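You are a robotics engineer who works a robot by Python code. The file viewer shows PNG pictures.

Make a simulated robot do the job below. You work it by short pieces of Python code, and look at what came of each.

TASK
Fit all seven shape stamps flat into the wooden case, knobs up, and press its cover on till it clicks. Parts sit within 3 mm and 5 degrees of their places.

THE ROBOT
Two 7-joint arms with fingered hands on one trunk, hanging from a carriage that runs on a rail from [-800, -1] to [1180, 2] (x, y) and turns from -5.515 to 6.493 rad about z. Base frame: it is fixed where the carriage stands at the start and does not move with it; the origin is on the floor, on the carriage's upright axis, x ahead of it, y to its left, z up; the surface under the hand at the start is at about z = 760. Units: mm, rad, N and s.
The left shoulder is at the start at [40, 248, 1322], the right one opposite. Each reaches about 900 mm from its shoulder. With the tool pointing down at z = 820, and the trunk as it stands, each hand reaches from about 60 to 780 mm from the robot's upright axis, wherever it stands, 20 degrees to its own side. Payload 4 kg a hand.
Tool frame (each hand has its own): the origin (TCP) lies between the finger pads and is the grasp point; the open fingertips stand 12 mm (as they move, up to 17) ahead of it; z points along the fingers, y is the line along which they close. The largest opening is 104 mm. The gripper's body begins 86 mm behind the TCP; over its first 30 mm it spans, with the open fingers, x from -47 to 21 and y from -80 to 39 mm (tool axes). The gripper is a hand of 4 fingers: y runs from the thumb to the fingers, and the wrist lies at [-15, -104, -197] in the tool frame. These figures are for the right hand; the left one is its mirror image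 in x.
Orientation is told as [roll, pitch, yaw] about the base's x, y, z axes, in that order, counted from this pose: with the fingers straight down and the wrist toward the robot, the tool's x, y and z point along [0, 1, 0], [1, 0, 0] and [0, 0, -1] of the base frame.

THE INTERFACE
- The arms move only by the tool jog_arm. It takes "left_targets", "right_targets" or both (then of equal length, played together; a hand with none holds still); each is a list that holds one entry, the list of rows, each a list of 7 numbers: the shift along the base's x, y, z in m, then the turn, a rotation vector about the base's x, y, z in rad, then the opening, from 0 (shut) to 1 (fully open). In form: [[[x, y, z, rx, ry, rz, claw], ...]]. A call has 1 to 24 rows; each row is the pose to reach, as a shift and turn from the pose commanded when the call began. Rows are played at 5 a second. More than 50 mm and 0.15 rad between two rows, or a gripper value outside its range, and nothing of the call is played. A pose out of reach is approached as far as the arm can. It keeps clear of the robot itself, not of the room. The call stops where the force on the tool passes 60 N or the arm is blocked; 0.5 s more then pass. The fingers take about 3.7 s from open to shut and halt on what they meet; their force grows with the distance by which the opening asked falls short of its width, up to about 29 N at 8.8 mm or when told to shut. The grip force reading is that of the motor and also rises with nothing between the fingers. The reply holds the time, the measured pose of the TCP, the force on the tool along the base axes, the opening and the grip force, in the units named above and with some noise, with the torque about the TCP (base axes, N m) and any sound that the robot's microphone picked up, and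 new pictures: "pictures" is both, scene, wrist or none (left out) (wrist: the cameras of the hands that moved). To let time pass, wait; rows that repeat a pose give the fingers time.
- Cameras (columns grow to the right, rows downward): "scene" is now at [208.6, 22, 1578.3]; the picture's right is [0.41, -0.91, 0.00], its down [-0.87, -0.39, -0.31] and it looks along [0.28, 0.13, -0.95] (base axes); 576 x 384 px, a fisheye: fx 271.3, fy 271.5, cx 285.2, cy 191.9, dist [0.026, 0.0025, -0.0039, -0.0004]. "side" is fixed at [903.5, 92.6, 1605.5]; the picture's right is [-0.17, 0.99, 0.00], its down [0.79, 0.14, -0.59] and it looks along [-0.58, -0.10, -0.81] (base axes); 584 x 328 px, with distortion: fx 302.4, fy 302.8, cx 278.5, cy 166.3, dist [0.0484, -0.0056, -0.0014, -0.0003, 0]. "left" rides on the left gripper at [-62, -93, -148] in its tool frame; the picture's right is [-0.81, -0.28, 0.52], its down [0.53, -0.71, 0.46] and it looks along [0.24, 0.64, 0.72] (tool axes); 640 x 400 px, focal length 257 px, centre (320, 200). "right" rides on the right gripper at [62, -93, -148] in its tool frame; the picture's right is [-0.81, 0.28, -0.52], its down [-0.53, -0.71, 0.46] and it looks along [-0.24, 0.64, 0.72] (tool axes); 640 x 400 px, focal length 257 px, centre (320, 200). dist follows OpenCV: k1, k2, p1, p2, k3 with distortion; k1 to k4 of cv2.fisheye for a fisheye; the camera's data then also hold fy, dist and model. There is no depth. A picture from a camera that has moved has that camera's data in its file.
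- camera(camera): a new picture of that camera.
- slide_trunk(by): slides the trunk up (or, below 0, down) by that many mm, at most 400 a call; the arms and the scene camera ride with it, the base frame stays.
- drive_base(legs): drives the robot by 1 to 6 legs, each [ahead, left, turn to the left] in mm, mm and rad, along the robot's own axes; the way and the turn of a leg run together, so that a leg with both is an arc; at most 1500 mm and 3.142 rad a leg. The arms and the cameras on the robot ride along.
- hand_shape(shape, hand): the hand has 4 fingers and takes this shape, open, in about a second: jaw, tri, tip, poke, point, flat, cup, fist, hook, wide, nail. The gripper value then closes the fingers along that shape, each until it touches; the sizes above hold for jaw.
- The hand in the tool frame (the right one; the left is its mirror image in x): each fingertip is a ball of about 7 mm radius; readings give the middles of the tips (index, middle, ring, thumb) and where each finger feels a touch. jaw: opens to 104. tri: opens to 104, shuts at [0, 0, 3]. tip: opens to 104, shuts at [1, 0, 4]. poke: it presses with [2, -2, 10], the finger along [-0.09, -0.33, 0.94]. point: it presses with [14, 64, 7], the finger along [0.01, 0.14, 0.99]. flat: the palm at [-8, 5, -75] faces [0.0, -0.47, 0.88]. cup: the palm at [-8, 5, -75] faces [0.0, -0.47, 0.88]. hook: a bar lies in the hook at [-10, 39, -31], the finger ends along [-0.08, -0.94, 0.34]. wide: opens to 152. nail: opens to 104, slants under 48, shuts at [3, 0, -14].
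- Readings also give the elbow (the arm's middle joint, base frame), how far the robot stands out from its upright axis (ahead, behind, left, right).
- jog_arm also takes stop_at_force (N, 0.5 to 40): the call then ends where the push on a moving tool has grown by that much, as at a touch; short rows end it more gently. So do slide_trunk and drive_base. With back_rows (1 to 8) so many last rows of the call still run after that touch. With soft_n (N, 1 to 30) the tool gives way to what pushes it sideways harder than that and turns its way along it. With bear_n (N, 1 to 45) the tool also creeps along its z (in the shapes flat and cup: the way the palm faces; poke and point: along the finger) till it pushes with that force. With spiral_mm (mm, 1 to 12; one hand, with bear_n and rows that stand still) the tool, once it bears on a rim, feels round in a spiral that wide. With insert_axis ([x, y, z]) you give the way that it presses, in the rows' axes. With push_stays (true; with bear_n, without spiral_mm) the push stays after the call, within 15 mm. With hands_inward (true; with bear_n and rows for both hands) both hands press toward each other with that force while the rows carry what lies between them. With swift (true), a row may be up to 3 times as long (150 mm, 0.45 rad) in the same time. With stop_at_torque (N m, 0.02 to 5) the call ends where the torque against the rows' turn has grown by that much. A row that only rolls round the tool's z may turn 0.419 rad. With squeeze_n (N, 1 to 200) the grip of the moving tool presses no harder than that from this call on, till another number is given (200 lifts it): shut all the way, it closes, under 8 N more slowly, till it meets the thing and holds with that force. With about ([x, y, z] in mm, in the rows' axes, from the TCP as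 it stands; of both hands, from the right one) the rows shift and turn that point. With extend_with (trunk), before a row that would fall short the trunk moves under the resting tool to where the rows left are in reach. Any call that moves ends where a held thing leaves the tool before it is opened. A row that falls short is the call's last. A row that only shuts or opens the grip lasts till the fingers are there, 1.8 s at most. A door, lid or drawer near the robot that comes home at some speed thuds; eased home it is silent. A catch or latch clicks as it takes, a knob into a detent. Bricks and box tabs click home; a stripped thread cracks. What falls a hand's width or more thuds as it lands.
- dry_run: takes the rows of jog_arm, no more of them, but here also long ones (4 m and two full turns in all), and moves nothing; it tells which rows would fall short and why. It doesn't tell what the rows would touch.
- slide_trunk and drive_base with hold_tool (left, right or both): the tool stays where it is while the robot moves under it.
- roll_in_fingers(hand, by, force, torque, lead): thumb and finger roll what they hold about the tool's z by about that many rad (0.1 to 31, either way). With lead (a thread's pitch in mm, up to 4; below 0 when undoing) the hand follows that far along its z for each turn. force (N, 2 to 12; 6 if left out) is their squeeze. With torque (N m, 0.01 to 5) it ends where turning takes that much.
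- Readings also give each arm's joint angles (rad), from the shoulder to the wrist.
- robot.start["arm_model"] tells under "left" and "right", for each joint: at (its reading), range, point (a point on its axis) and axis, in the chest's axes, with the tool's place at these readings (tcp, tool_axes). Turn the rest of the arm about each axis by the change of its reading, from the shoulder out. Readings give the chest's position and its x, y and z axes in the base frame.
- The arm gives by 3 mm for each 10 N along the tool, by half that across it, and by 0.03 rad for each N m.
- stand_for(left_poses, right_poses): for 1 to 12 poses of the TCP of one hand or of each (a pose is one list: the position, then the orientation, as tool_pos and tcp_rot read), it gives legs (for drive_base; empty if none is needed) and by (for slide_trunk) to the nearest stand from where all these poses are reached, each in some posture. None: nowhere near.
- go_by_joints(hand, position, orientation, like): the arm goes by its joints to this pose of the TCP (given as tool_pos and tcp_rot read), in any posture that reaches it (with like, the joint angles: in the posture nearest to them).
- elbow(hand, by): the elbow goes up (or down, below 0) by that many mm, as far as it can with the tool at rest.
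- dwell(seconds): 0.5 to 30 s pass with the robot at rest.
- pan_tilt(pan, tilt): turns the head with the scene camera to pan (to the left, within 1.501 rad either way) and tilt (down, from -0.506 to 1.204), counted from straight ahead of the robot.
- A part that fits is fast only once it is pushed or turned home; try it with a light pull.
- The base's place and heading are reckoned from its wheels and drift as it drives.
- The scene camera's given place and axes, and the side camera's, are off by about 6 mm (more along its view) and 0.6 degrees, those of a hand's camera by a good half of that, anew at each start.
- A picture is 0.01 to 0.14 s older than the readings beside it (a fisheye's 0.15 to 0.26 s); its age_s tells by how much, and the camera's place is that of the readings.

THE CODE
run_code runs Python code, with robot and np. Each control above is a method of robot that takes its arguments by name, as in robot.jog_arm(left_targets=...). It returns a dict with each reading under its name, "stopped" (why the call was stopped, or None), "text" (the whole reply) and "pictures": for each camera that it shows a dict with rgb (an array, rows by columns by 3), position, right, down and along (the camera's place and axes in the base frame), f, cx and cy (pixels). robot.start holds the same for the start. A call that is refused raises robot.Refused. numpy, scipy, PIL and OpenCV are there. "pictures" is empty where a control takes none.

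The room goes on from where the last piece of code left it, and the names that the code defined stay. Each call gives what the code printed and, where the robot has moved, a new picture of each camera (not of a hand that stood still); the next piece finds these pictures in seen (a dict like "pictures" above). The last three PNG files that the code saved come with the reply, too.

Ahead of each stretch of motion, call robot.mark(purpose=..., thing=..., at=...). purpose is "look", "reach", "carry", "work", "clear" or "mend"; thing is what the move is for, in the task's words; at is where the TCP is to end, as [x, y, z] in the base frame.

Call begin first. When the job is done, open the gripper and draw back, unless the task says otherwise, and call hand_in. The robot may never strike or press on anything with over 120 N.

Request:
begin()

```text
The code runs in /workdir/runs/start0.
time_s: 0.0
left_tool_pos: [374.0, 341.5, 1030.5]
left_tcp_rot: [0.0, 0.0, 0.001]
left_wrist_force: [-0.5, -0.1, 0.2]
left_wrist_torque: [-0.02, -0.02, -0.03]
left_opening: 103.7
left_gripper_force: 0.0
left_shape: jaw
left_fingertips: [[-6.1, 57.8, 2.5], [11.3, 58.8, 3.5], [28.2, 60.0, -0.1], [0.4, -58.7, 1.9]]
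left_joint angles: [-0.531, 0.866, 0.377, 2.506, 0.684, -1.325, 0.506]
left_elbow: [-37.0, 504.0, 1130.3]
right_tool_pos: [527.4, -55.1, 1066.9]
right_tcp_rot: [0.0, 0.001, 0.001]
right_wrist_force: [0.0, 0.5, 0.8]
right_wrist_torque: [-0.03, 0.0, -0.01]
right_opening: 103.8
right_gripper_force: 0.1
right_shape: jaw
right_fingertips: [[5.1, 57.4, 3.3], [-10.1, 59.1, 3.8], [-27.7, 58.3, -0.2], [-0.1, -58.8, 2.8]]
right_joint angles: [0.473, 0.044, -0.539, 1.967, -0.052, -1.798, 0.525]
right_elbow: [211.7, -246.2, 1046.0]
trunk travel left (down, up): [-444.0, 319.0]
robot x, y, heading: [-2.4, 3.1, 0.002]
stands out: [603.0, 108.0, 585.0, 318.0]
chest position: [0.3, -0.4, 1321.6]
chest axes: [[1.0, 0.0, 0.0], [0.0, 1.0, 0.0], [0.0, 0.0, 1.0]]
head pan, tilt: [0.426, 1.257]
at 0 s; pictures: scene, right, left, side
```

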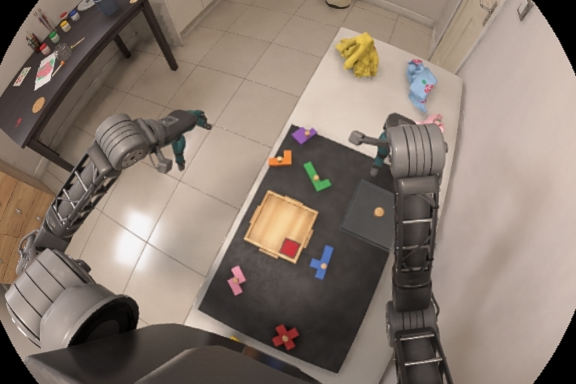

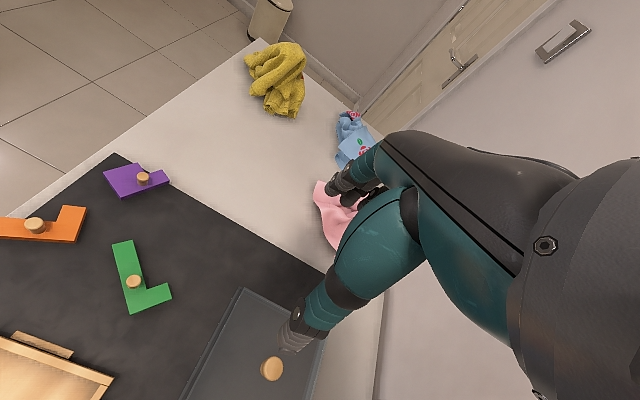

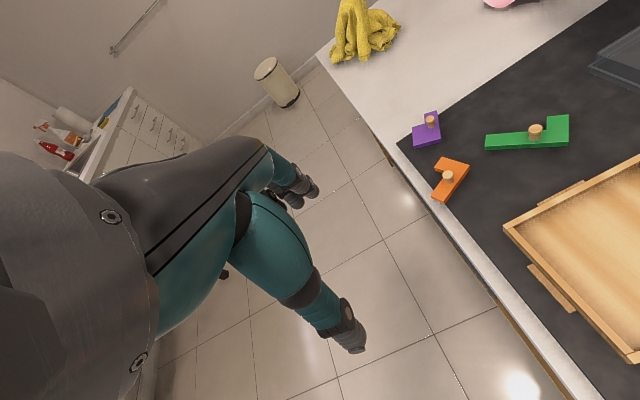

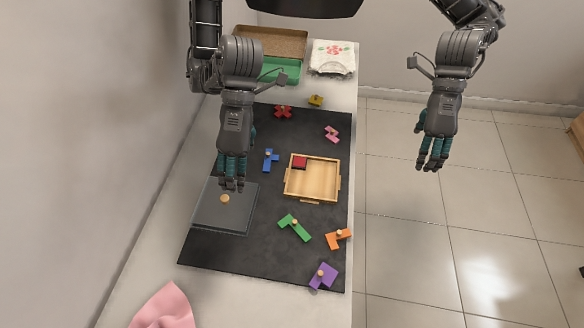

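```python
import cv2, json
from PIL import Image
S=robot.start
print([k for k in S.keys()])
for k,p in S['pictures'].items():
    print(k,{a:(b if a!='rgb' else b.shape) for a,b in p.items()})
print(S['arm_model'])
def up(p,box,s,name):
    im=Image.fromarray(p['rgb']).crop(box)
    im=im.resize((im.width*s,im.height*s),Image.BICUBIC); im.save(name)
up(S['pictures']['scene'],(180,100,420,384),4,'a.png')
up(S['pictures']['side'],(160,70,380,310),5,'b.png')
```

```text
['stopped', 'text', 'time_s', 'left_tool_pos', 'left_tcp_rot', 'left_wrist_force', 'left_wrist_torque', 'left_opening', 'left_gripper_force', 'left_shape', 'left_fingertips', 'left_joint angles', 'left_elbow', 'right_tool_pos', 'right_tcp_rot', 'right_wrist_force', 'right_wrist_torque', 'right_opening', 'right_gripper_force', 'right_shape', 'right_fingertips', 'right_joint angles', 'right_elbow', 'trunk travel left (down, up)', 'robot x, y, heading', 'stands out', 'chest position', 'chest axes', 'head pan, tilt', 'pictures', 'arm_model']
scene {'position': array([ 208.6,   22. , 1578.3]), 'right': array([ 0.4127, -0.9109,  0.    ]), 'down': array([-0.8664, -0.3925, -0.3086]), 'along': array([ 0.2811,  0.1273, -0.9512]), 'f': 271.3, 'cx': 285.2, 'cy': 191.9, 'fy': 271.5, 'dist': array([ 0.026 ,  0.0025, -0.0039, -0.0004]), 'model': 'fisheye', 'age_s': 0.251, 'rgb': (384, 576, 3)}
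right {'position': array([ 435. ,    7.5, 1217.4]), 'right': array([ 0.2747, -0.8103,  0.5177]), 'down': array([-0.7138, -0.5326, -0.4548]), 'along': array([ 0.6442, -0.2447, -0.7246]), 'f': 257.0, 'cx': 320.0, 'cy': 200.0, 'age_s': 0.027, 'rgb': (400, 640, 3)}
left {'position': array([ 282.2,  279.4, 1178.8]), 'right': array([-0.2757, -0.8096, -0.5182]), 'down': array([-0.7132,  0.5338, -0.4545]), 'along': array([ 0.6446,  0.2443, -0.7245]), 'f': 257.0, 'cx': 320.0, 'cy': 200.0, 'age_s': 0.025, 'rgb': (400, 640, 3)}
side {'position': array([ 903.5,   92.6, 1605.5]), 'right': array([-0.1695,  0.9855,  0.    ]), 'down': array([ 0.7933,  0.1365, -0.5933]), 'along': array([-0.5847, -0.1006, -0.805 ]), 'f': 302.4, 'cx': 278.5, 'cy': 166.3, 'fy': 302.8, 'dist': array([ 0.0484, -0.0056, -0.0014, -0.0003,  0.    ]), 'model': 'radial', 'age_s': 0.023, 'rgb': (328, 584, 3)}
{'left': {'at': [-0.53023, 0.86499, 0.37751, 2.50577, 0.68382, -1.32418, 0.50684], 'range': [[-1.15192, 2.96706], [-0.40143, 2.56563], [-2.56563, 2.56563], [0.03491, 2.51327], [-2.86234, 2.86234], [-2.00713, 2.00713], [-3.00197, 3.00197]], 'point': [[40.0, 176.5, 0.0], [40.0, 248.3, 0.0], [8.1, 322.4, -54.5], [-37.4, 502.6, -188.6], [72.7, 469.5, -169.0], [269.7, 357.0, -93.8], [302.8, 357.0, -137.7]], 'axis': [[0.0, -1.0, 0.0], [0.8627, 0.0, -0.5057], [0.328, -0.7611, 0.5596], [-0.0398, -0.603, -0.7968], [-0.8243, 0.4704, -0.3149], [-0.3876, -0.8744, -0.2918], [-0.6014, -0.0001, 0.799]], 'slides': [False, False, False, False, False, False, False], 'tcp': [374.1, 342.1, -291.1], 'tool_axes': [[-0.0003, 1.0, -0.0001], [1.0, 0.0003, -0.0005], [-0.0005, -0.0001, -1.0]]}, 'right': {'at': [0.47333, 0.04328, -0.53861, 1.96768, -0.05236, -1.79717, 0.52569], 'range': [[-1.15192, 2.96706], [-0.40143, 2.56563], [-2.56563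, 2.56563], [0.03491, 2.51327], [-2.86234, 2.86234], [-2.00713, 2.00713], [-3.00197, 3.00197]], 'point': [[40.0, -176.5, 0.0], [40.0, -248.3, 0.0], [84.3, -252.5, -86.5], [211.6, -246.6, -277.1], [294.2, -186.6, -220.7], [422.8, -69.7, -56.6], [455.9, -69.7, -100.5]], 'axis': [[0.0, -1.0, 0.0], [-0.89, 0.0, -0.4559], [0.4555, -0.0433, -0.8892], [0.4395, -0.8577, 0.2669], [0.5379, 0.4893, 0.6864], [0.4012, -0.8648, 0.302], [0.6017, 0.0003, -0.7987]], 'slides': [False, False, False, False, False, False, False], 'tcp': [527.2, -54.6, -253.8], 'tool_axes': [[-0.0005, 1.0, 0.0], [1.0, 0.0005, -0.0001], [-0.0001, 0.0, -1.0]]}}
at 0 s; pictures: a.png, b.png
```

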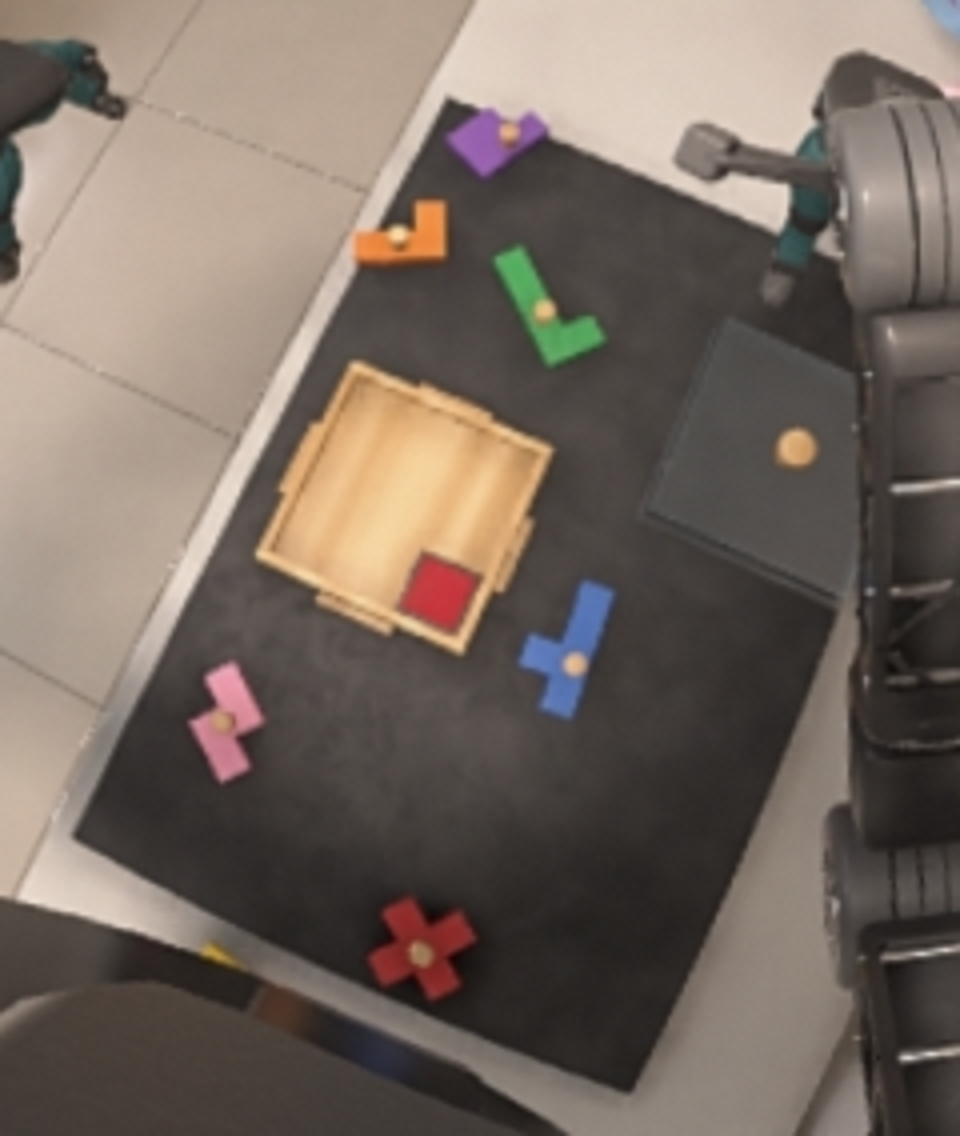

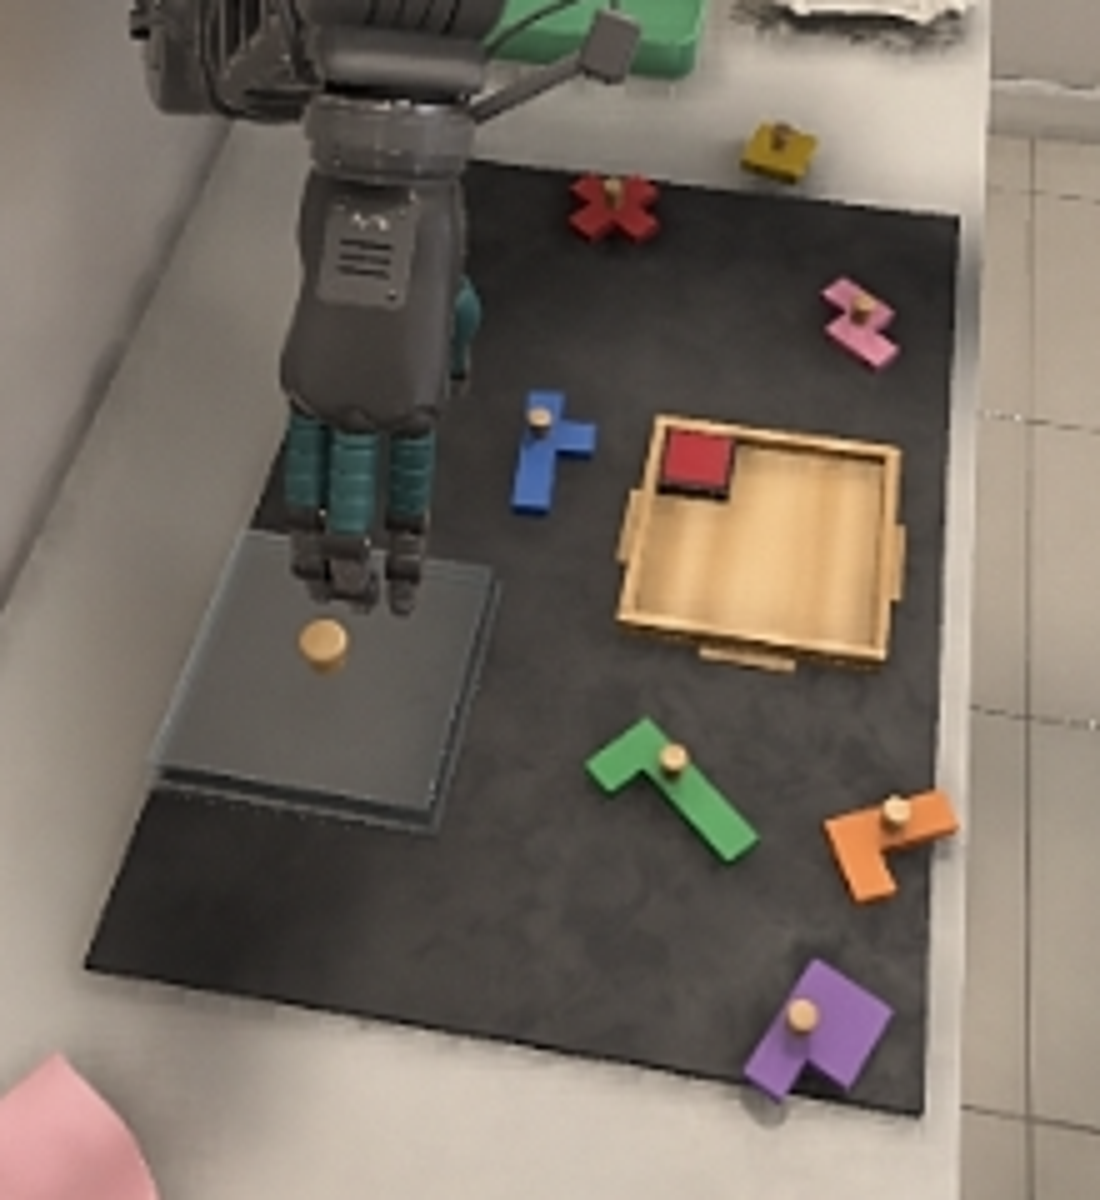

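```python
from scipy.spatial.transform import Rotation as Rot
from scipy.optimize import least_squares
def proj(p,P):
    P=np.asarray(P,float); d=P-np.asarray(p['position'])
    x=d@np.asarray(p['right']); y=d@np.asarray(p['down']); z=d@np.asarray(p['along'])
    fx=p['f']; fy=p.get('fy',fx); m=p.get('model')
    if m=='fisheye':
        r=np.hypot(x,y); th=np.arctan2(r,z); k=p['dist']
        td=th*(1+k[0]*th**2+k[1]*th**4+k[2]*th**6+k[3]*th**8)
        s=td/np.maximum(r,1e-9); a=x*s; b=y*s
    else:
        a=x/z; b=y/z
        if m=='radial':
            k1,k2,p1,p2,k3=p['dist']; r2=a*a+b*b; c=1+k1*r2+k2*r2**2+k3*r2**3
            a,b=a*c+2*p1*a*b+p2*(r2+2*a*a), b*c+p1*(r2+2*b*b)+2*p2*a*b
    return np.stack([fx*a+p['cx'],fy*b+p['cy']],-1)
def ray(p,uv):
    uv=np.asarray(uv,float).reshape(-1,2)
    fx=p['f']; fy=p.get('fy',fx); m=p.get('model')
    K=np.array([[fx,0,p['cx']],[0,fy,p['cy']],[0,0,1.]])
    if m=='fisheye': n=cv2.fisheye.undistortPoints(uv.reshape(-1,1,2),K,np.asarray(p['dist'],float)).reshape(-1,2)
    elif m=='radial': n=cv2.undistortPoints(uv.reshape(-1,1,2),K,np.asarray(p['dist'],float)).reshape(-1,2)
    else: n=(uv-[p['cx'],p['cy']])/fx
    d=n[:,:1]*np.asarray(p['right'])+n[:,1:]*np.asarray(p['down'])+np.asarray(p['along'])
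    return d/np.linalg.norm(d,axis=1,keepdims=True)
def onz(p,uv,z):
    d=ray(p,uv); o=np.asarray(p['position']); t=(z-o[2])/d[:,2]
    return o+d*t[:,None]
def rect(p,z,x0,x1,y0,y1,s=2,img=None):
    # top view: up = +x, left=+y
    xs=np.arange(x1,x0,-1/s); ys=np.arange(y1,y0,-1/s)
    X,Y=np.meshgrid(xs,ys,indexing='ij')
    uv=proj(p,np.stack([X,Y,np.full_like(X,z)],-1)).astype(np.float32)
    return cv2.remap(p['rgb'] if img is None else img,uv[...,0],uv[...,1],cv2.INTER_CUBIC)
def grid(im,x0,x1,y0,y1,s,step=50):
    im=im.copy()
    for x in range(int(np.ceil(x0/step))*step,int(x1)+1,step):
        r=int((x1-x)*s); cv2.line(im,(0,r),(12,r),(255,255,0),1); cv2.putText(im,str(x),(14,r+4),0,0.4,(255,255,0),1)
        for y in range(int(np.ceil(y0/step))*step,int(y1)+1,step):
            c=int((y1-y)*s); cv2.drawMarker(im,(c,r),(0,255,255),cv2.MARKER_CROSS,5,1)
    for y in range(int(np.ceil(y0/step))*step,int(y1)+1,step):
        c=int((y1-y)*s); cv2.putText(im,str(y),(c-10,12),0,0.4,(255,255,0),1)
    return im
def avgpic(cam,n=6):
    ps=[robot.camera(camera=cam)['pictures'][cam] for i in range(n)]
    p=dict(ps[-1]); p['rgb']=np.clip(np.mean([q['rgb'].astype(float) for q in ps],0)+.5,0,255).astype(np.uint8)
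    for k in ['position','right','down','along']:
        p[k]=np.mean([q[k] for q in ps],0)
    p['spread']=np.std([q['position'] for q in ps],0)
    return p
P0={c:avgpic(c) for c in ['scene','side','right','left']}
for c in P0: print(c,P0[c]['position'],P0[c]['spread'],P0[c]['along'])
B=(-50,720,-330,260)
Image.fromarray(grid(rect(P0['scene'],772,*B,1.5),*B,1.5)).save('a.png')
Image.fromarray(grid(rect(P0['side'],772,*B,1.5),*B,1.5)).save('b.png')
B2=(300,720,-150,260)
Image.fromarray(np.hstack([grid(rect(P0[c],772,*B2,2),*B2,2) for c in ['left','right']])).save('c.png')
```

```text
scene [ 208.6   22.  1578.3] [0. 0. 0.] [ 0.2811  0.1273 -0.9512]
side [ 903.5   92.6 1605.5] [0.00000000e+00 1.42108547e-14 0.00000000e+00] [-0.5847 -0.1006 -0.805 ]
right [ 435.     7.5 1217.4] [0.00000000e+00 0.00000000e+00 2.27373675e-13] [ 0.6442 -0.2447 -0.7246]
left [ 282.2  279.4 1178.8] [0.00000000e+00 5.68434189e-14 0.00000000e+00] [ 0.6446  0.2443 -0.7245]
at 0 s; pictures: a.png, b.png, c.png
```

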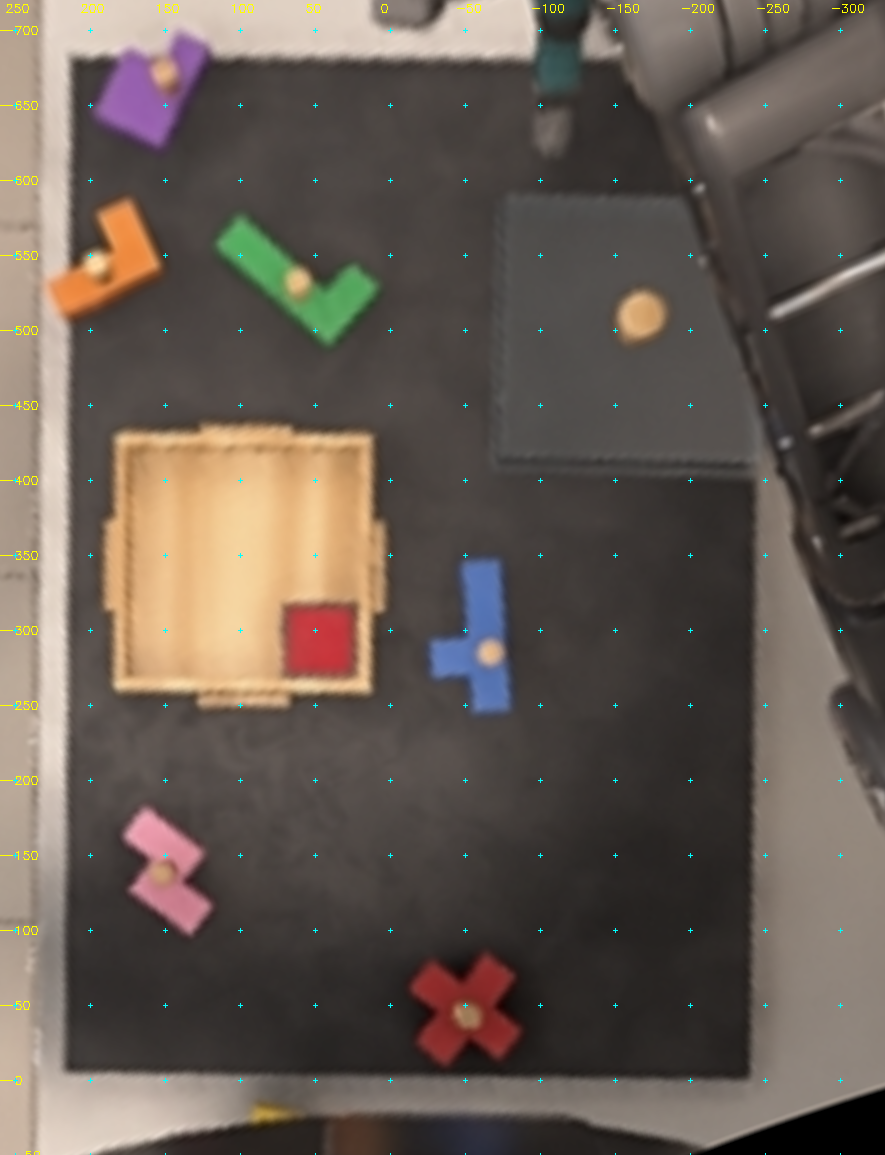

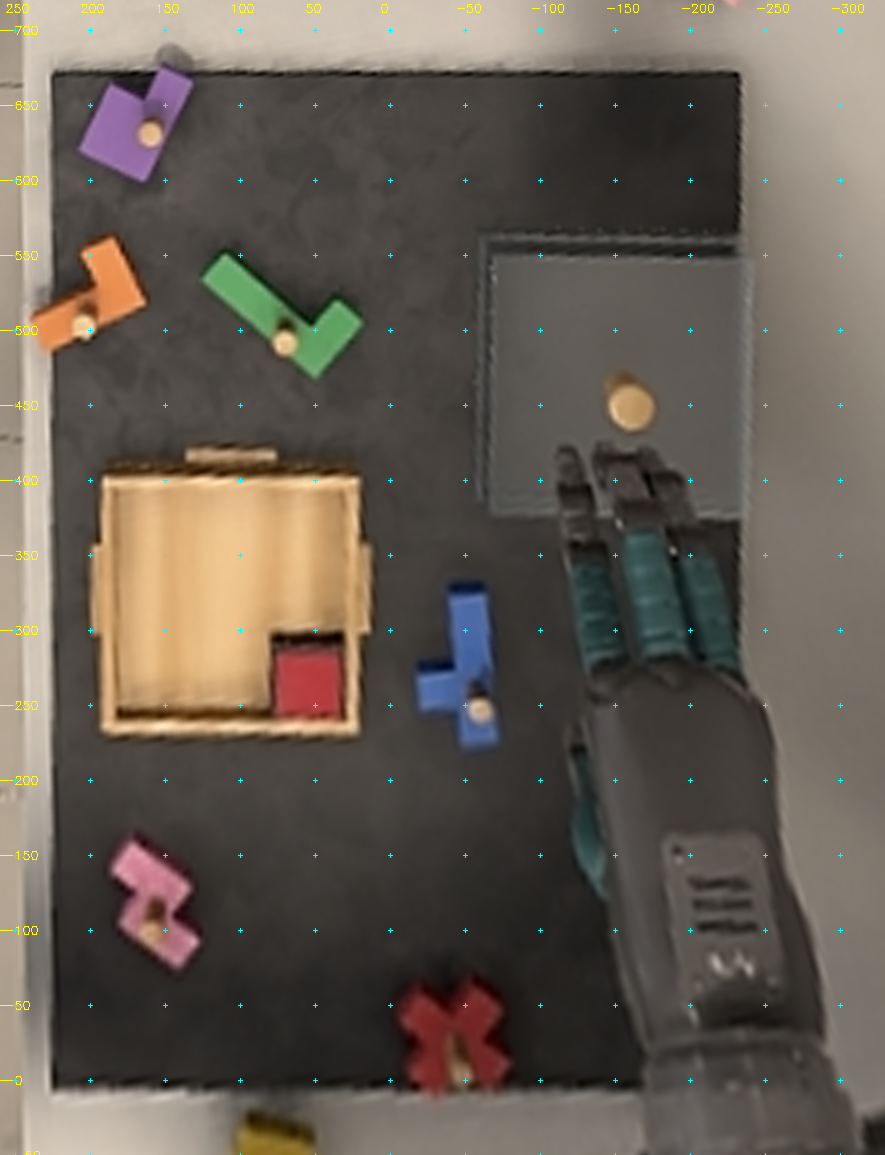

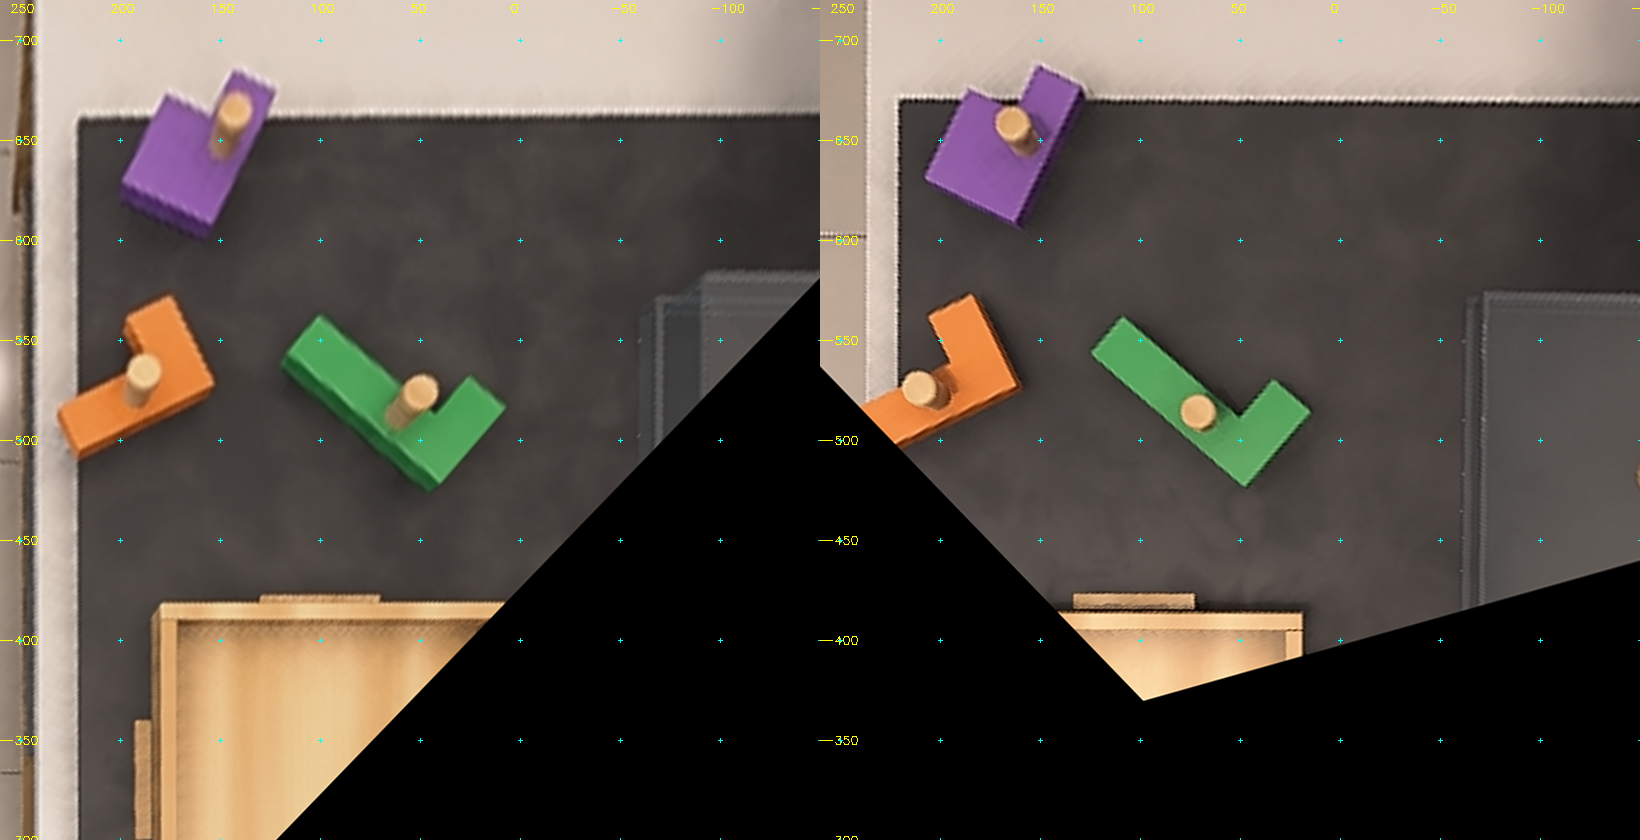

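```python
# cells as (row, col) in top view (up=+x, left=+y), relative to the knob cell
SH={'blue':([(0,1),(1,1),(2,1),(3,1),(2,0)],(2,1)),
'green':([(1,0),(1,1),(1,2),(1,3),(0,3)],(1,2)),
'orange':([(1,0),(1,1),(1,2),(0,2)],(1,1)),
'purple':([(0,1),(1,0),(1,1),(2,0),(2,1)],(1,1)),
'pink':([(0,0),(0,1),(1,1),(1,2)],(1,1)),
'red':([(0,1),(1,0),(1,1),(1,2),(2,1)],(1,1)),
'yellow':([(0,0),(0,1),(1,0),(1,1)],(0,0))}
def rots(n):
    c,k=SH[n]; c=[(r-k[0],q-k[1]) for r,q in c]; out=[]; seen_=set()
    for i in range(4):
        m=(min(r for r,q in c),min(q for r,q in c)); key=frozenset((r-m[0],q-m[1]) for r,q in c)
        if key not in seen_: seen_.add(key); out.append((i,c))
        c=[(-q,r) for r,q in c]  # CCW 90
    return out
sols=[]
def solve(free,left,pl):
    if not left: sols.append(dict(pl)); return
    t=min(free)
    for n in left:
        for i,c in rots(n):
            a=min(c); o=(t[0]-a[0],t[1]-a[1]); cs={(r+o[0],q+o[1]) for r,q in c}
            if cs<=free: solve(free-cs,[m for m in left if m!=n],pl+[(n,(i,o,cs))])
free={(r,c) for r in range(6) for c in range(6)}-{(4,4),(4,5),(5,4),(5,5)}
solve(free,list(SH),[])
L={'blue':'b','green':'g','orange':'o','purple':'p','pink':'k','red':'r','yellow':'y'}
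for s in sols:
    g=[['#']*6 for _ in range(6)]
    for n,(i,o,cs) in s.items():
        for r,c in cs: g[r][c]=L[n]
        g[o[0]][o[1]]=L[n].upper()
    print('\n'.join(' '.join(r) for r in g)); print({n:v[:2] for n,v in s.items()})
B=(-500,1300,-700,400)
Image.fromarray(np.hstack([grid(rect(P0[c],760,*B,.6),*B,.6,100) for c in ['scene','side']])).save('a.png')
up(P0['side'],(265,85,350,150),12,'b.png')
up(P0['left'],(390,20,640,400),3,'c.png')
```

```text
o O o Y y b
o p p y y b
g P p r b B
g p r R r b
G k k r # #
g g K k # #
{'orange': (2, (0, 1)), 'yellow': (0, (0, 3)), 'blue': (0, (2, 5)), 'purple': (2, (2, 1)), 'green': (3, (4, 0)), 'red': (0, (3, 3)), 'pink': (0, (5, 2))}
at 0 s; pictures: a.png, b.png, c.png
```

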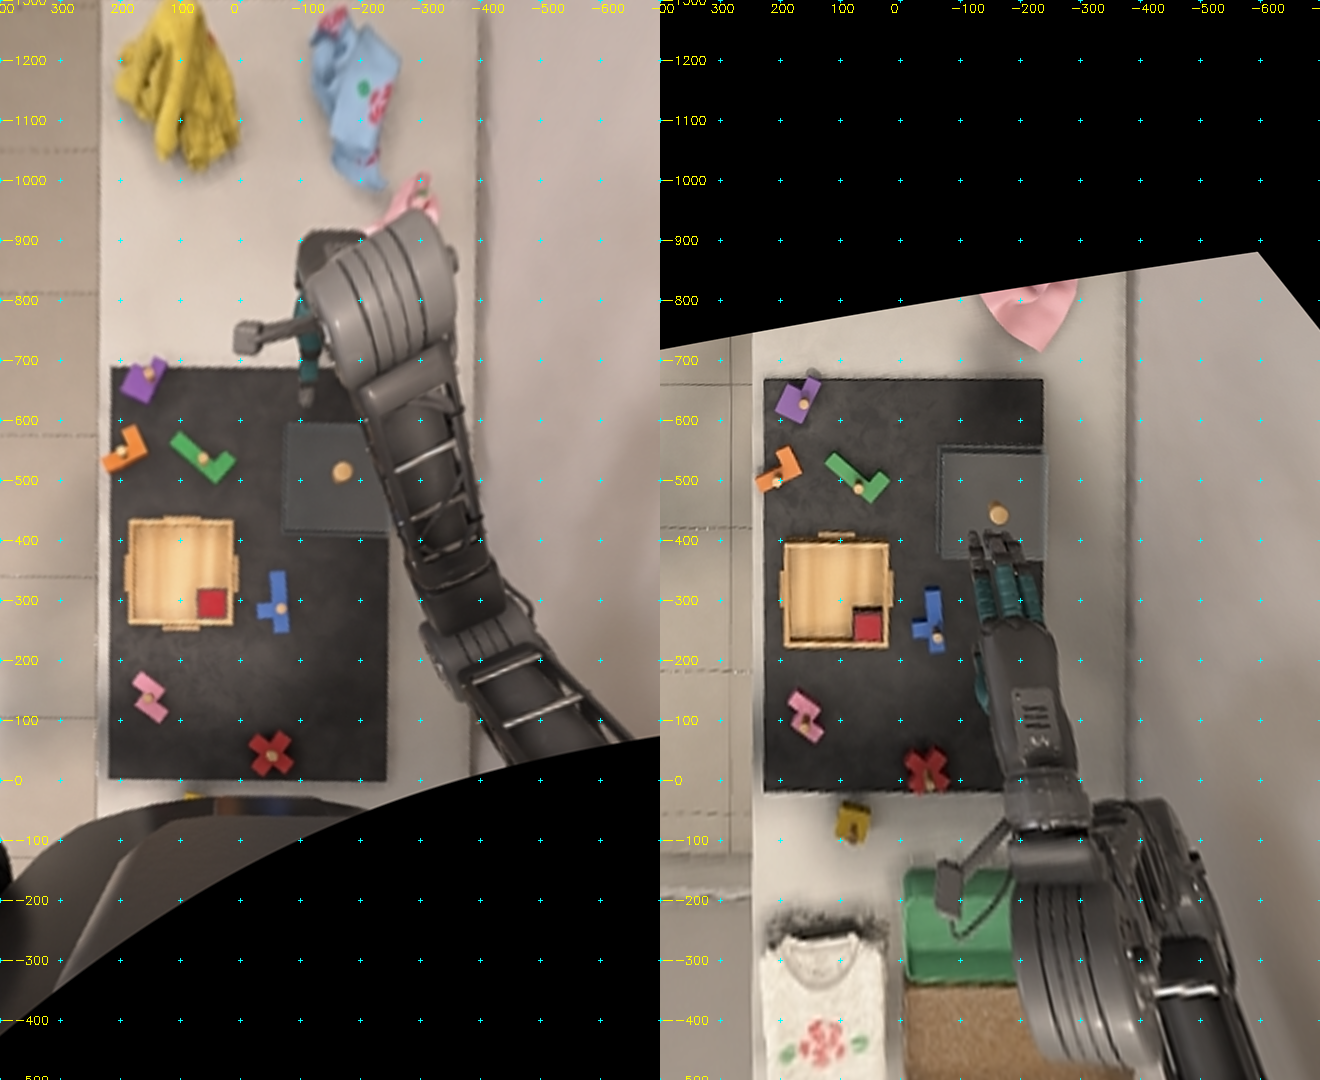

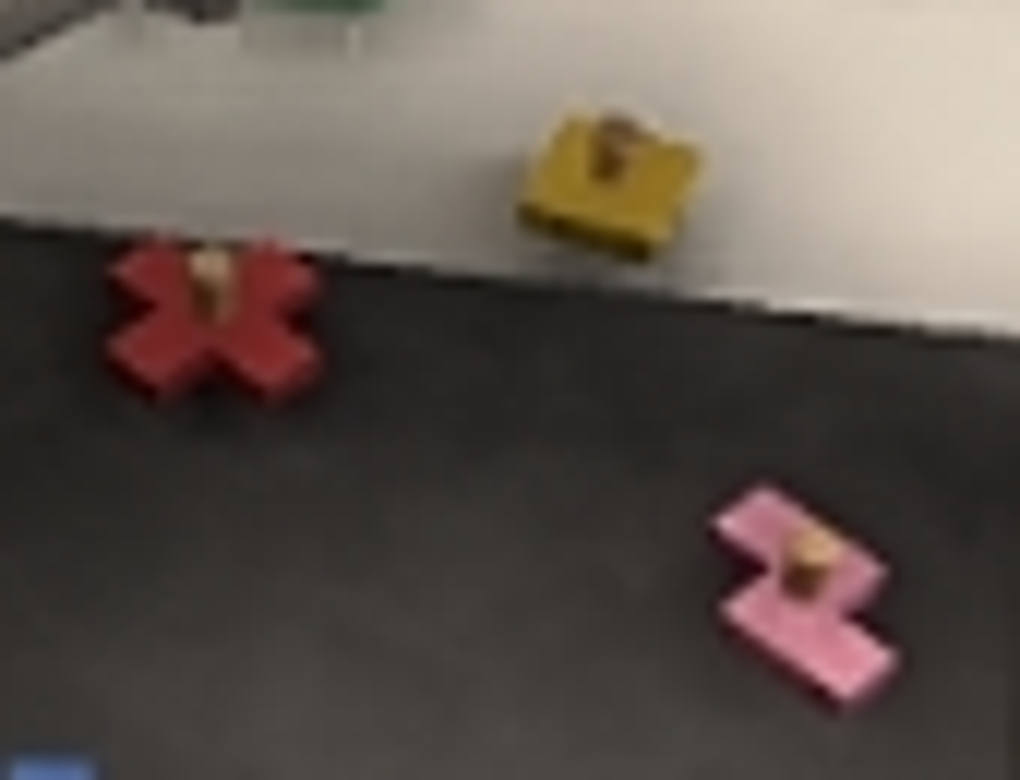

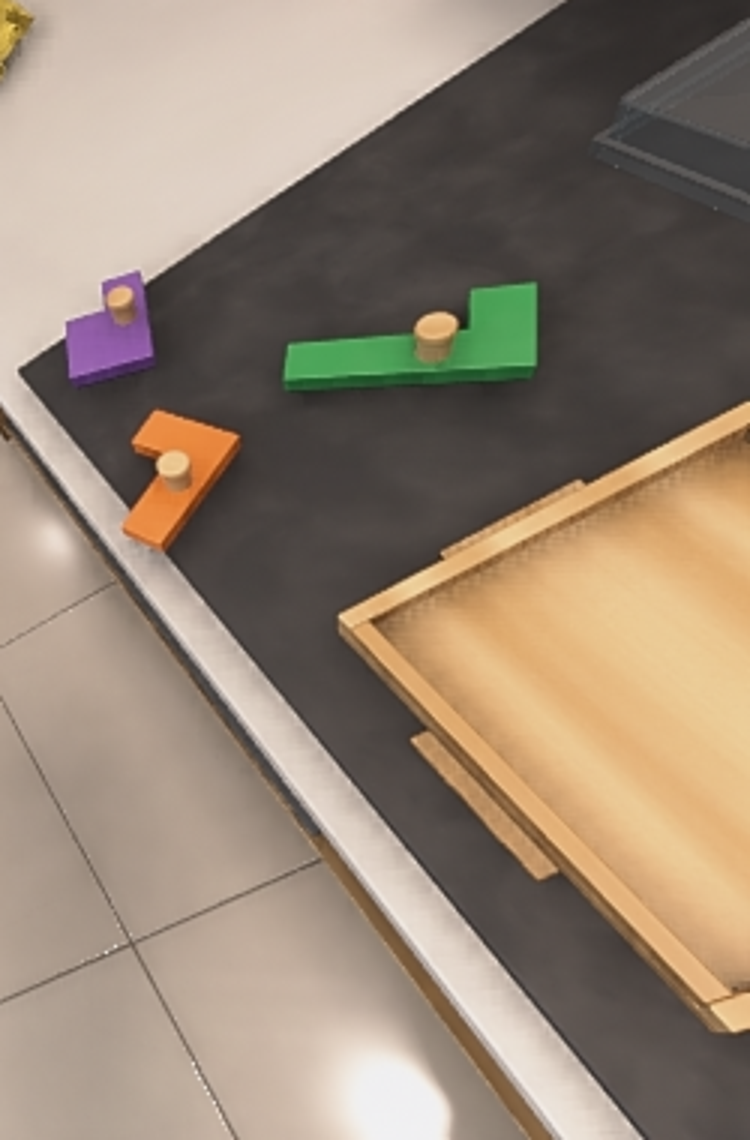

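```python
AM=S['arm_model']; chest=np.array(S['chest position'])
def fk(h,q,ch=None):
    m=AM[h]; R=np.eye(3); t=np.zeros(3); pts=[]
    for i in range(7):
        p=np.array(m['point'][i]); a=np.array(m['axis'][i]); a=a/np.linalg.norm(a)
        pts.append(R@p+t)
        Ri=Rot.from_rotvec(a*(q[i]-m['at'][i])).as_matrix()
        t=t+R@(p-Ri@p); R=R@Ri
    c=chest if ch is None else ch
    return R@np.array(m['tcp'])+t+c, R@np.array(m['tool_axes']).T, np.array(pts)+c
R0=np.array([[0,1,0],[1,0,0],[0,0,-1.]]).T
def Rtool(rpy): return Rot.from_euler('xyz',rpy).as_matrix()@R0
def ik(h,pos,R,q0,ch=None,w=2.0):
    lo,hi=np.array(AM[h]['range']).T; q0=np.clip(q0,lo+.021,hi-.021)
    def f(q):
        p,Rr,_=fk(h,q,ch); return np.r_[p-pos,200*Rot.from_matrix(Rr@R.T).as_rotvec(),w*(q-q0)]
    s=least_squares(f,q0,bounds=(lo+.02,hi-.02),max_nfev=40); return s.x,np.linalg.norm(s.fun[:6])
np.set_printoptions(precision=2,suppress=True,linewidth=160)
qL=np.array(S['left_joint angles'])
for name,pos in [('case',(375,130,795)),('orange',(522,195,785)),('purple',(645,155,785)),('yellow',(-50,80,785)),('red',(35,-48,785))]:
    q1,e=ik('left',np.array(pos),Rtool([0,0,-.785]),qL)
    ok=[]
    for sg in (1,-1):
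        q=q1
        for k in range(0,14):
            y=-45+sg*15*k
            q,e=ik('left',np.array(pos),Rtool([0,0,np.radians(y)]),q)
            if e>1: break
            last=(y,q.copy(),fk('left',q)[2][3])
        print(name,last)
r=robot.dry_run(left_targets=[[[.148,-.146,-.24,0,0,-2.0,.5]]]); print(r)
```

```text
case (120, array([ 0.01, -0.38, -0.2 ,  1.47, -0.87, -1.99,  2.21]), array([  74.24,  121.38, 1023.15]))
case (-240, array([ 0.83,  0.36, -1.55,  1.47,  0.99, -1.92, -2.98]), array([ 272.84,  333.25, 1109.78]))
orange (150, array([ 0.79, -0.31,  0.47,  0.52, -0.86, -1.82,  2.68]), array([ 281.55,  162.96, 1119.58]))
orange (-165, array([ 0.96,  0.04, -0.85,  0.25,  1.02, -1.73, -2.75]), array([ 318.38,  237.22, 1151.94]))
purple (60, array([ 0.66, -0.27, -0.05,  0.64, -0.85, -1.22,  1.5 ]), array([ 257.25,  160.8 , 1094.5 ]))
purple (-60, array([ 0.7 ,  0.1 , -0.25,  0.66,  0.86, -1.03, -1.21]), array([ 270.95,  271.57, 1092.54]))
yellow (135, array([-1.13, -0.19, -0.63,  1.98, -0.89, -1.72,  2.92]), array([-234.29,  168.07, 1165.22]))
yellow (-240, array([ 0.5 ,  0.16, -2.17,  1.94,  0.92, -1.79, -1.96]), array([ 181.78,  274.13, 1029.16]))
red (120, array([-0.76, -0.38, -0.83,  1.58, -0.96, -1.93,  2.87]), array([-145.73,  106.06, 1094.66]))
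red (-240, array([ 0.49, -0.1 , -1.92,  1.57,  1.  , -1.9 , -2.2 ]), array([ 181.3 ,  186.31, 1034.28]))
{'stopped': None, 'text': 'every row is in reach\nleft fingertips at the last pose, as now bent (base frame): [[493.0, 146.0, 788.0], [508.0, 138.0, 787.0], [523.0, 130.0, 791.0], [547.0, 250.0, 789.0]]', 'every row is in reach': '', 'left fingertips at the last pose, as now bent (base frame)': [[493.0, 146.0, 788.0], [508.0, 138.0, 787.0], [523.0, 130.0, 791.0], [547.0, 250.0, 789.0]], 'pictures': {}}
at 0 s; pictures: scene, side
```

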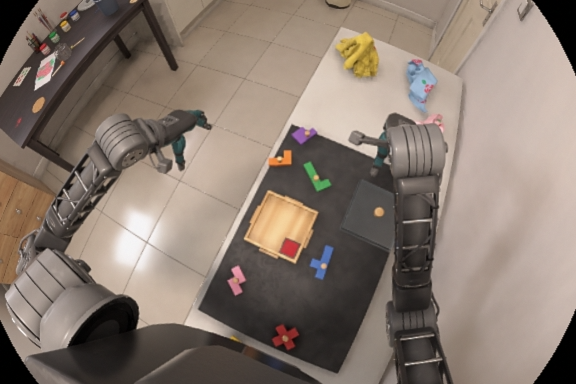

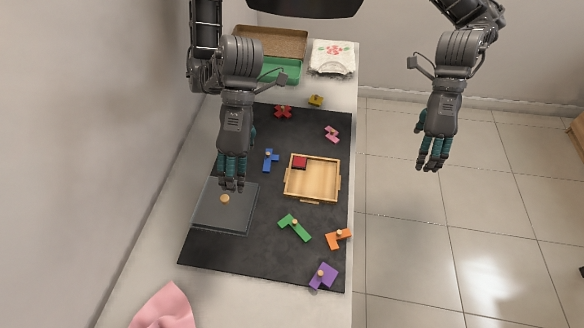

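```python
def outline(n):
    c,k=SH[n]; cs={(r-k[0],q-k[1]) for r,q in c}; E={}
    for r,q in cs:
        x,y=-r,-q   # CCW edges in (x,y)
        if (r-1,q) not in cs: E[(x+.5,y-.5)]=(x+.5,y+.5)
        if (r,q-1) not in cs: E[(x+.5,y+.5)]=(x-.5,y+.5)
        if (r+1,q) not in cs: E[(x-.5,y+.5)]=(x-.5,y-.5)
        if (r,q+1) not in cs: E[(x-.5,y-.5)]=(x+.5,y-.5)
    v=[min(E)]
    while E[v[-1]]!=v[0]: v.append(E[v[-1]])
    v=np.array(v); a=v-np.roll(v,1,0); b=np.roll(v,-1,0)-v; keep=np.abs(a-b).sum(1)>0
    v,a,b=v[keep],a[keep],b[keep]
    return v,np.c_[-a[:,1]-b[:,1],a[:,0]+b[:,0]]
OUT={n:outline(n) for n in SH}
def r2(a): a=np.radians(a); return np.array([[np.cos(a),-np.sin(a)],[np.sin(a),np.cos(a)]])
def lpoly(n,V): v,i=OUT[n]; return v*V['pitch'][0]+i*V['gap'][0]
def poly(n,V,key=None,z=None):
    q=V[key or n]; P=lpoly(n,V)@r2(q[2]).T+q[:2]; return np.c_[P,np.full(len(P),V['zt'][0] if z is None else z)]
SQ=np.array([[1,1],[-1,1],[-1,-1],[1,-1.]]) # NW,SW,SE,NE
def sq(q,h,z): P=(SQ*h)@r2(q[2]).T+q[:2]; return np.c_[P,np.full(4,z)]
def corr(p,c):
    M=np.array([p['right'],p['down'],p['along']]).T; u,s_,vt=np.linalg.svd(M); M=u@vt
    M2=M@Rot.from_rotvec(np.radians(c[3:6])).as_matrix(); q=dict(p)
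    q['position']=np.asarray(p['position'])+M@c[:3]; q['right'],q['down'],q['along']=M2.T
    if 'model' not in p: q['cx']=p['cx']-.5; q['cy']=p['cy']-.5
    return q
V={k:np.array(v,float) for k,v in dict(pitch=[25.5],gap=[.5],zt=[772],zr=[782],z0=[760],ho=[85],hi=[77],case=[333,100,0],mat=[335,-8,0],math=[333,226],
 green=[510,66,-42],orange=[522,198,26],purple=[647,153,-28],blue=[272,-60,4],pink=[120,158,-37],red=[38,-46,40],yellow=[-40,90,-15],
 c_scene=[0]*6,c_side=[0]*6,c_left=[0]*6,c_right=[0]*6).items()}
PRI={'c_scene':(np.zeros(6),np.array([5,5,9,.5,.5,.5])),'c_side':(np.zeros(6),np.array([5,5,9,.5,.5,.5])),
     'c_left':(np.zeros(6),np.array([3,3,4,.3,.3,.3])),'c_right':(np.zeros(6),np.array([3,3,4,.3,.3,.3])),'z0':(np.array([760.]),np.array([4.]))}
def opt(V,keys,fun,loss='soft_l1',pri=True):
    x0=np.concatenate([V[k] for k in keys]); idx=np.cumsum([0]+[len(V[k]) for k in keys])
    def un(x):
        W=dict(V)
        for i,k in enumerate(keys): W[k]=x[idx[i]:idx[i+1]]
        return W
    def f(x):
        W=un(x); r=fun(W); r=r/np.sqrt(np.sqrt(1+r*r)) if loss=='soft_l1' else r/np.sqrt(1+r*r/4)
        return np.concatenate([r]+[(W[k]-PRI[k][0])/PRI[k][1] for k in keys if k in PRI and pri]+[(x-x0)*1e-2])
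    s=least_squares(f,x0,x_scale='jac',max_nfev=30)
    sd=np.sqrt(np.diag(np.linalg.inv(s.jac.T@s.jac)))
    return un(s.x),{k:sd[idx[i]:idx[i+1]] for i,k in enumerate(keys)}
pk={'scene':(1.5,{'mat':[(72,58),(66,1072),(750,1078)],'case':[(114,433),(374,434),(113,692),(373,694)],'green':[(241,214),(216,244),(328,346),(380,286),(353,263)],'orange':[(130,198),(163,268),(66,320),(47,285)],'purple':[(93,111),(162,146),(181,31)],
 'blue':[(461,561),(500,559),(511,711),(473,713),(429,641),(432,678)],'pink':[(146,806),(122,836),(206,853),(128,889),(191,936),(214,905)],'red':[(433,958),(409,987),(487,952),(517,977),(523,1031),(499,1060),(445,1066),(415,1042)]}),
'side':(1.5,{'mat':[(52,72),(741,73),(52,1088)],'case':[(103,477),(361,477),(102,734),(360,737)],'green':[(226,252),(202,279),(315,379),(364,322),(338,298)],'orange':[(114,235),(147,302),(47,353),(29,320)],'purple':[(78,149),(146,183),(162,66)],
 'blue':[(448,595),(486,593),(498,744),(461,747),(417,674),(420,711)],'pink':[(135,841),(110,870),(194,888),(118,923),(180,971),(202,942)]}),
'left':(2,{'mat':[(78,119)],'case':[(160,603)],'green':[(320,315),(288,350),(440,483),(506,406),(470,376)],'orange':[(172,294),(214,384),(80,452),(59,409)],'purple':[(122,180),(212,222),(234,68)]}),
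'right':(2,{'mat':[(79,100)],'case':[(483,613)],'green':[(303,316),(271,352),(424,486),(491,411),(454,380)],'orange':[(151,293),(198,384)],'purple':[(105,177),(194,220),(219,65)]})}
def verts(o,V):
    if o=='mat': return sq(V['mat'],V['math'],V['z0'][0])
    if o=='case': return sq(V['case'],V['ho'][0],V['zr'][0])
    return poly(o,V)
V['red'][2]=-40
obs=[]
off={'scene':(-12,4),'side':(10,-4),'left':(0,0),'right':(0,0)}
for c,(s,d) in pk.items():
    for o,pts in d.items():
        P=np.array([[720-r/s,260-q/s,772] for q,r in pts]); uv=proj(P0[c],P); M=verts(o,V)
        j=np.argmin(np.linalg.norm(P[:,None,:2]+off[c]-M[None,:,:2],axis=2),1); obs.append((c,o,j,uv))
def fpt(W):
    C={c:corr(P0[c],W['c_'+c]) for c in P0}
    return np.concatenate([(proj(C[c],verts(o,W)[j])-uv).ravel()/.35 for c,o,j,uv in obs])
keys=[k for k in V if k not in('yellow','hi')]
V,sd=opt(V,keys,fpt)
for k in keys: print(k,V[k],sd[k])
print(np.std(fpt(V))*.35,np.abs(fpt(V)).max()*.35)
```

```text
pitch [25.2] [0.2]
gap [0.51] [0.17]
zt [778.66] [3.11]
zr [785.26] [3.21]
z0 [762.01] [3.21]
ho [84.51] [0.59]
case [330.56 101.05  -0.08] [2.4  2.26 0.25]
mat [331.92  -9.32   0.01] [2.63 2.58 0.2 ]
math [341.12 231.01] [2.29 1.65]
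green [509.85  65.54 -41.11] [2.51 2.29 0.26]
orange [520.11 195.01  26.94] [2.54 2.31 0.37]
purple [644.01 151.94 -26.35] [2.97 2.36 0.41]
blue [272.37 -59.24   4.66] [2.63 2.66 0.48]
pink [118.87 157.82 -37.18] [3.06 2.56 0.65]
red [ 38.97 -47.02 -38.59] [3.5  2.91 0.63]
c_scene [-2.25  5.4   1.03 -0.22 -0.53 -0.28] [3.76 3.33 4.08 0.2  0.26 0.21]
c_side [-5.6   3.39  1.59 -0.04  0.03 -0.06] [3.52 3.51 5.13 0.18 0.2  0.2 ]
c_left [-2.3  -0.58 -1.94  0.14 -0.28  0.21] [2.34 2.39 2.49 0.21 0.21 0.2 ]
c_right [-1.27  0.2   2.59  0.01  0.02 -0.22] [2.36 2.3  2.45 0.23 0.24 0.22]
0.22562628490469963 0.7276697492599453
at 0 s; pictures: none, as the robot has not moved
```

```python
def tri(lst):
    A=np.zeros((3,3)); b=np.zeros(3)
    for p,uv in lst:
        d=ray(p,uv)[0]; M=np.eye(3)-np.outer(d,d); A+=M; b+=M@p['position']
    return np.linalg.solve(A,b)
C={c:corr(P0[c],V['c_'+c]) for c in P0}
def fr(c,q,r): s=pk[c][0]; return (C[c],proj(P0[c],np.array([720-r/s,260-q/s,772])))
print('green',tri([fr('left',420,391),fr('right',378,412),fr('side',285,343),fr('scene',298,281)]))
print('orange',tri([fr('left',143,370),fr('right',98,387),fr('side',83,326),fr('scene',97,263)]))
print('purple',tri([fr('left',234,110),fr('right',191,123),fr('side',150,134),fr('scene',165,71)]))
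print('blue',tri([fr('side',481,708),fr('scene',490,653)]))
print('pink',tri([fr('side',153,932),fr('scene',163,873)]))
print('red',tri([fr('side',461,1076),fr('scene',468,1015)]))
print('cover knob',tri([fr('side',631,407),fr('scene',642,314)]))
print('pad',tri([fr('side',309,683),fr('scene',320,640)]))
print('yellow',onz(C['side'],np.array([[570,112],[705,152],[658,240],[520,200]])/12+[265-.5,85-.5],V['zt'][0]))
up(P0['right'],(150,270,350,400),6,'a.png')
up(P0['left'],(400,20,640,220),5,'b.png')
up(P0['left'],(200,120,420,380),4,'c.png')
```

```text
green [509.56  66.04 798.49]
orange [520.41 195.91 798.51]
purple [643.61 152.85 797.96]
blue [272.48 -59.75 795.21]
pink [128.96 150.88 796.41]
red [ 39.52 -46.69 799.19]
cover knob [ 481.14 -149.    821.77]
pad [281.01  50.5  785.54]
yellow [[-76.12  57.64 778.66]
 [-63.63 104.61 778.66]
 [-18.02  93.04 778.66]
 [-29.64  45.92 778.66]]
at 0 s; pictures: a.png, b.png, c.png
```

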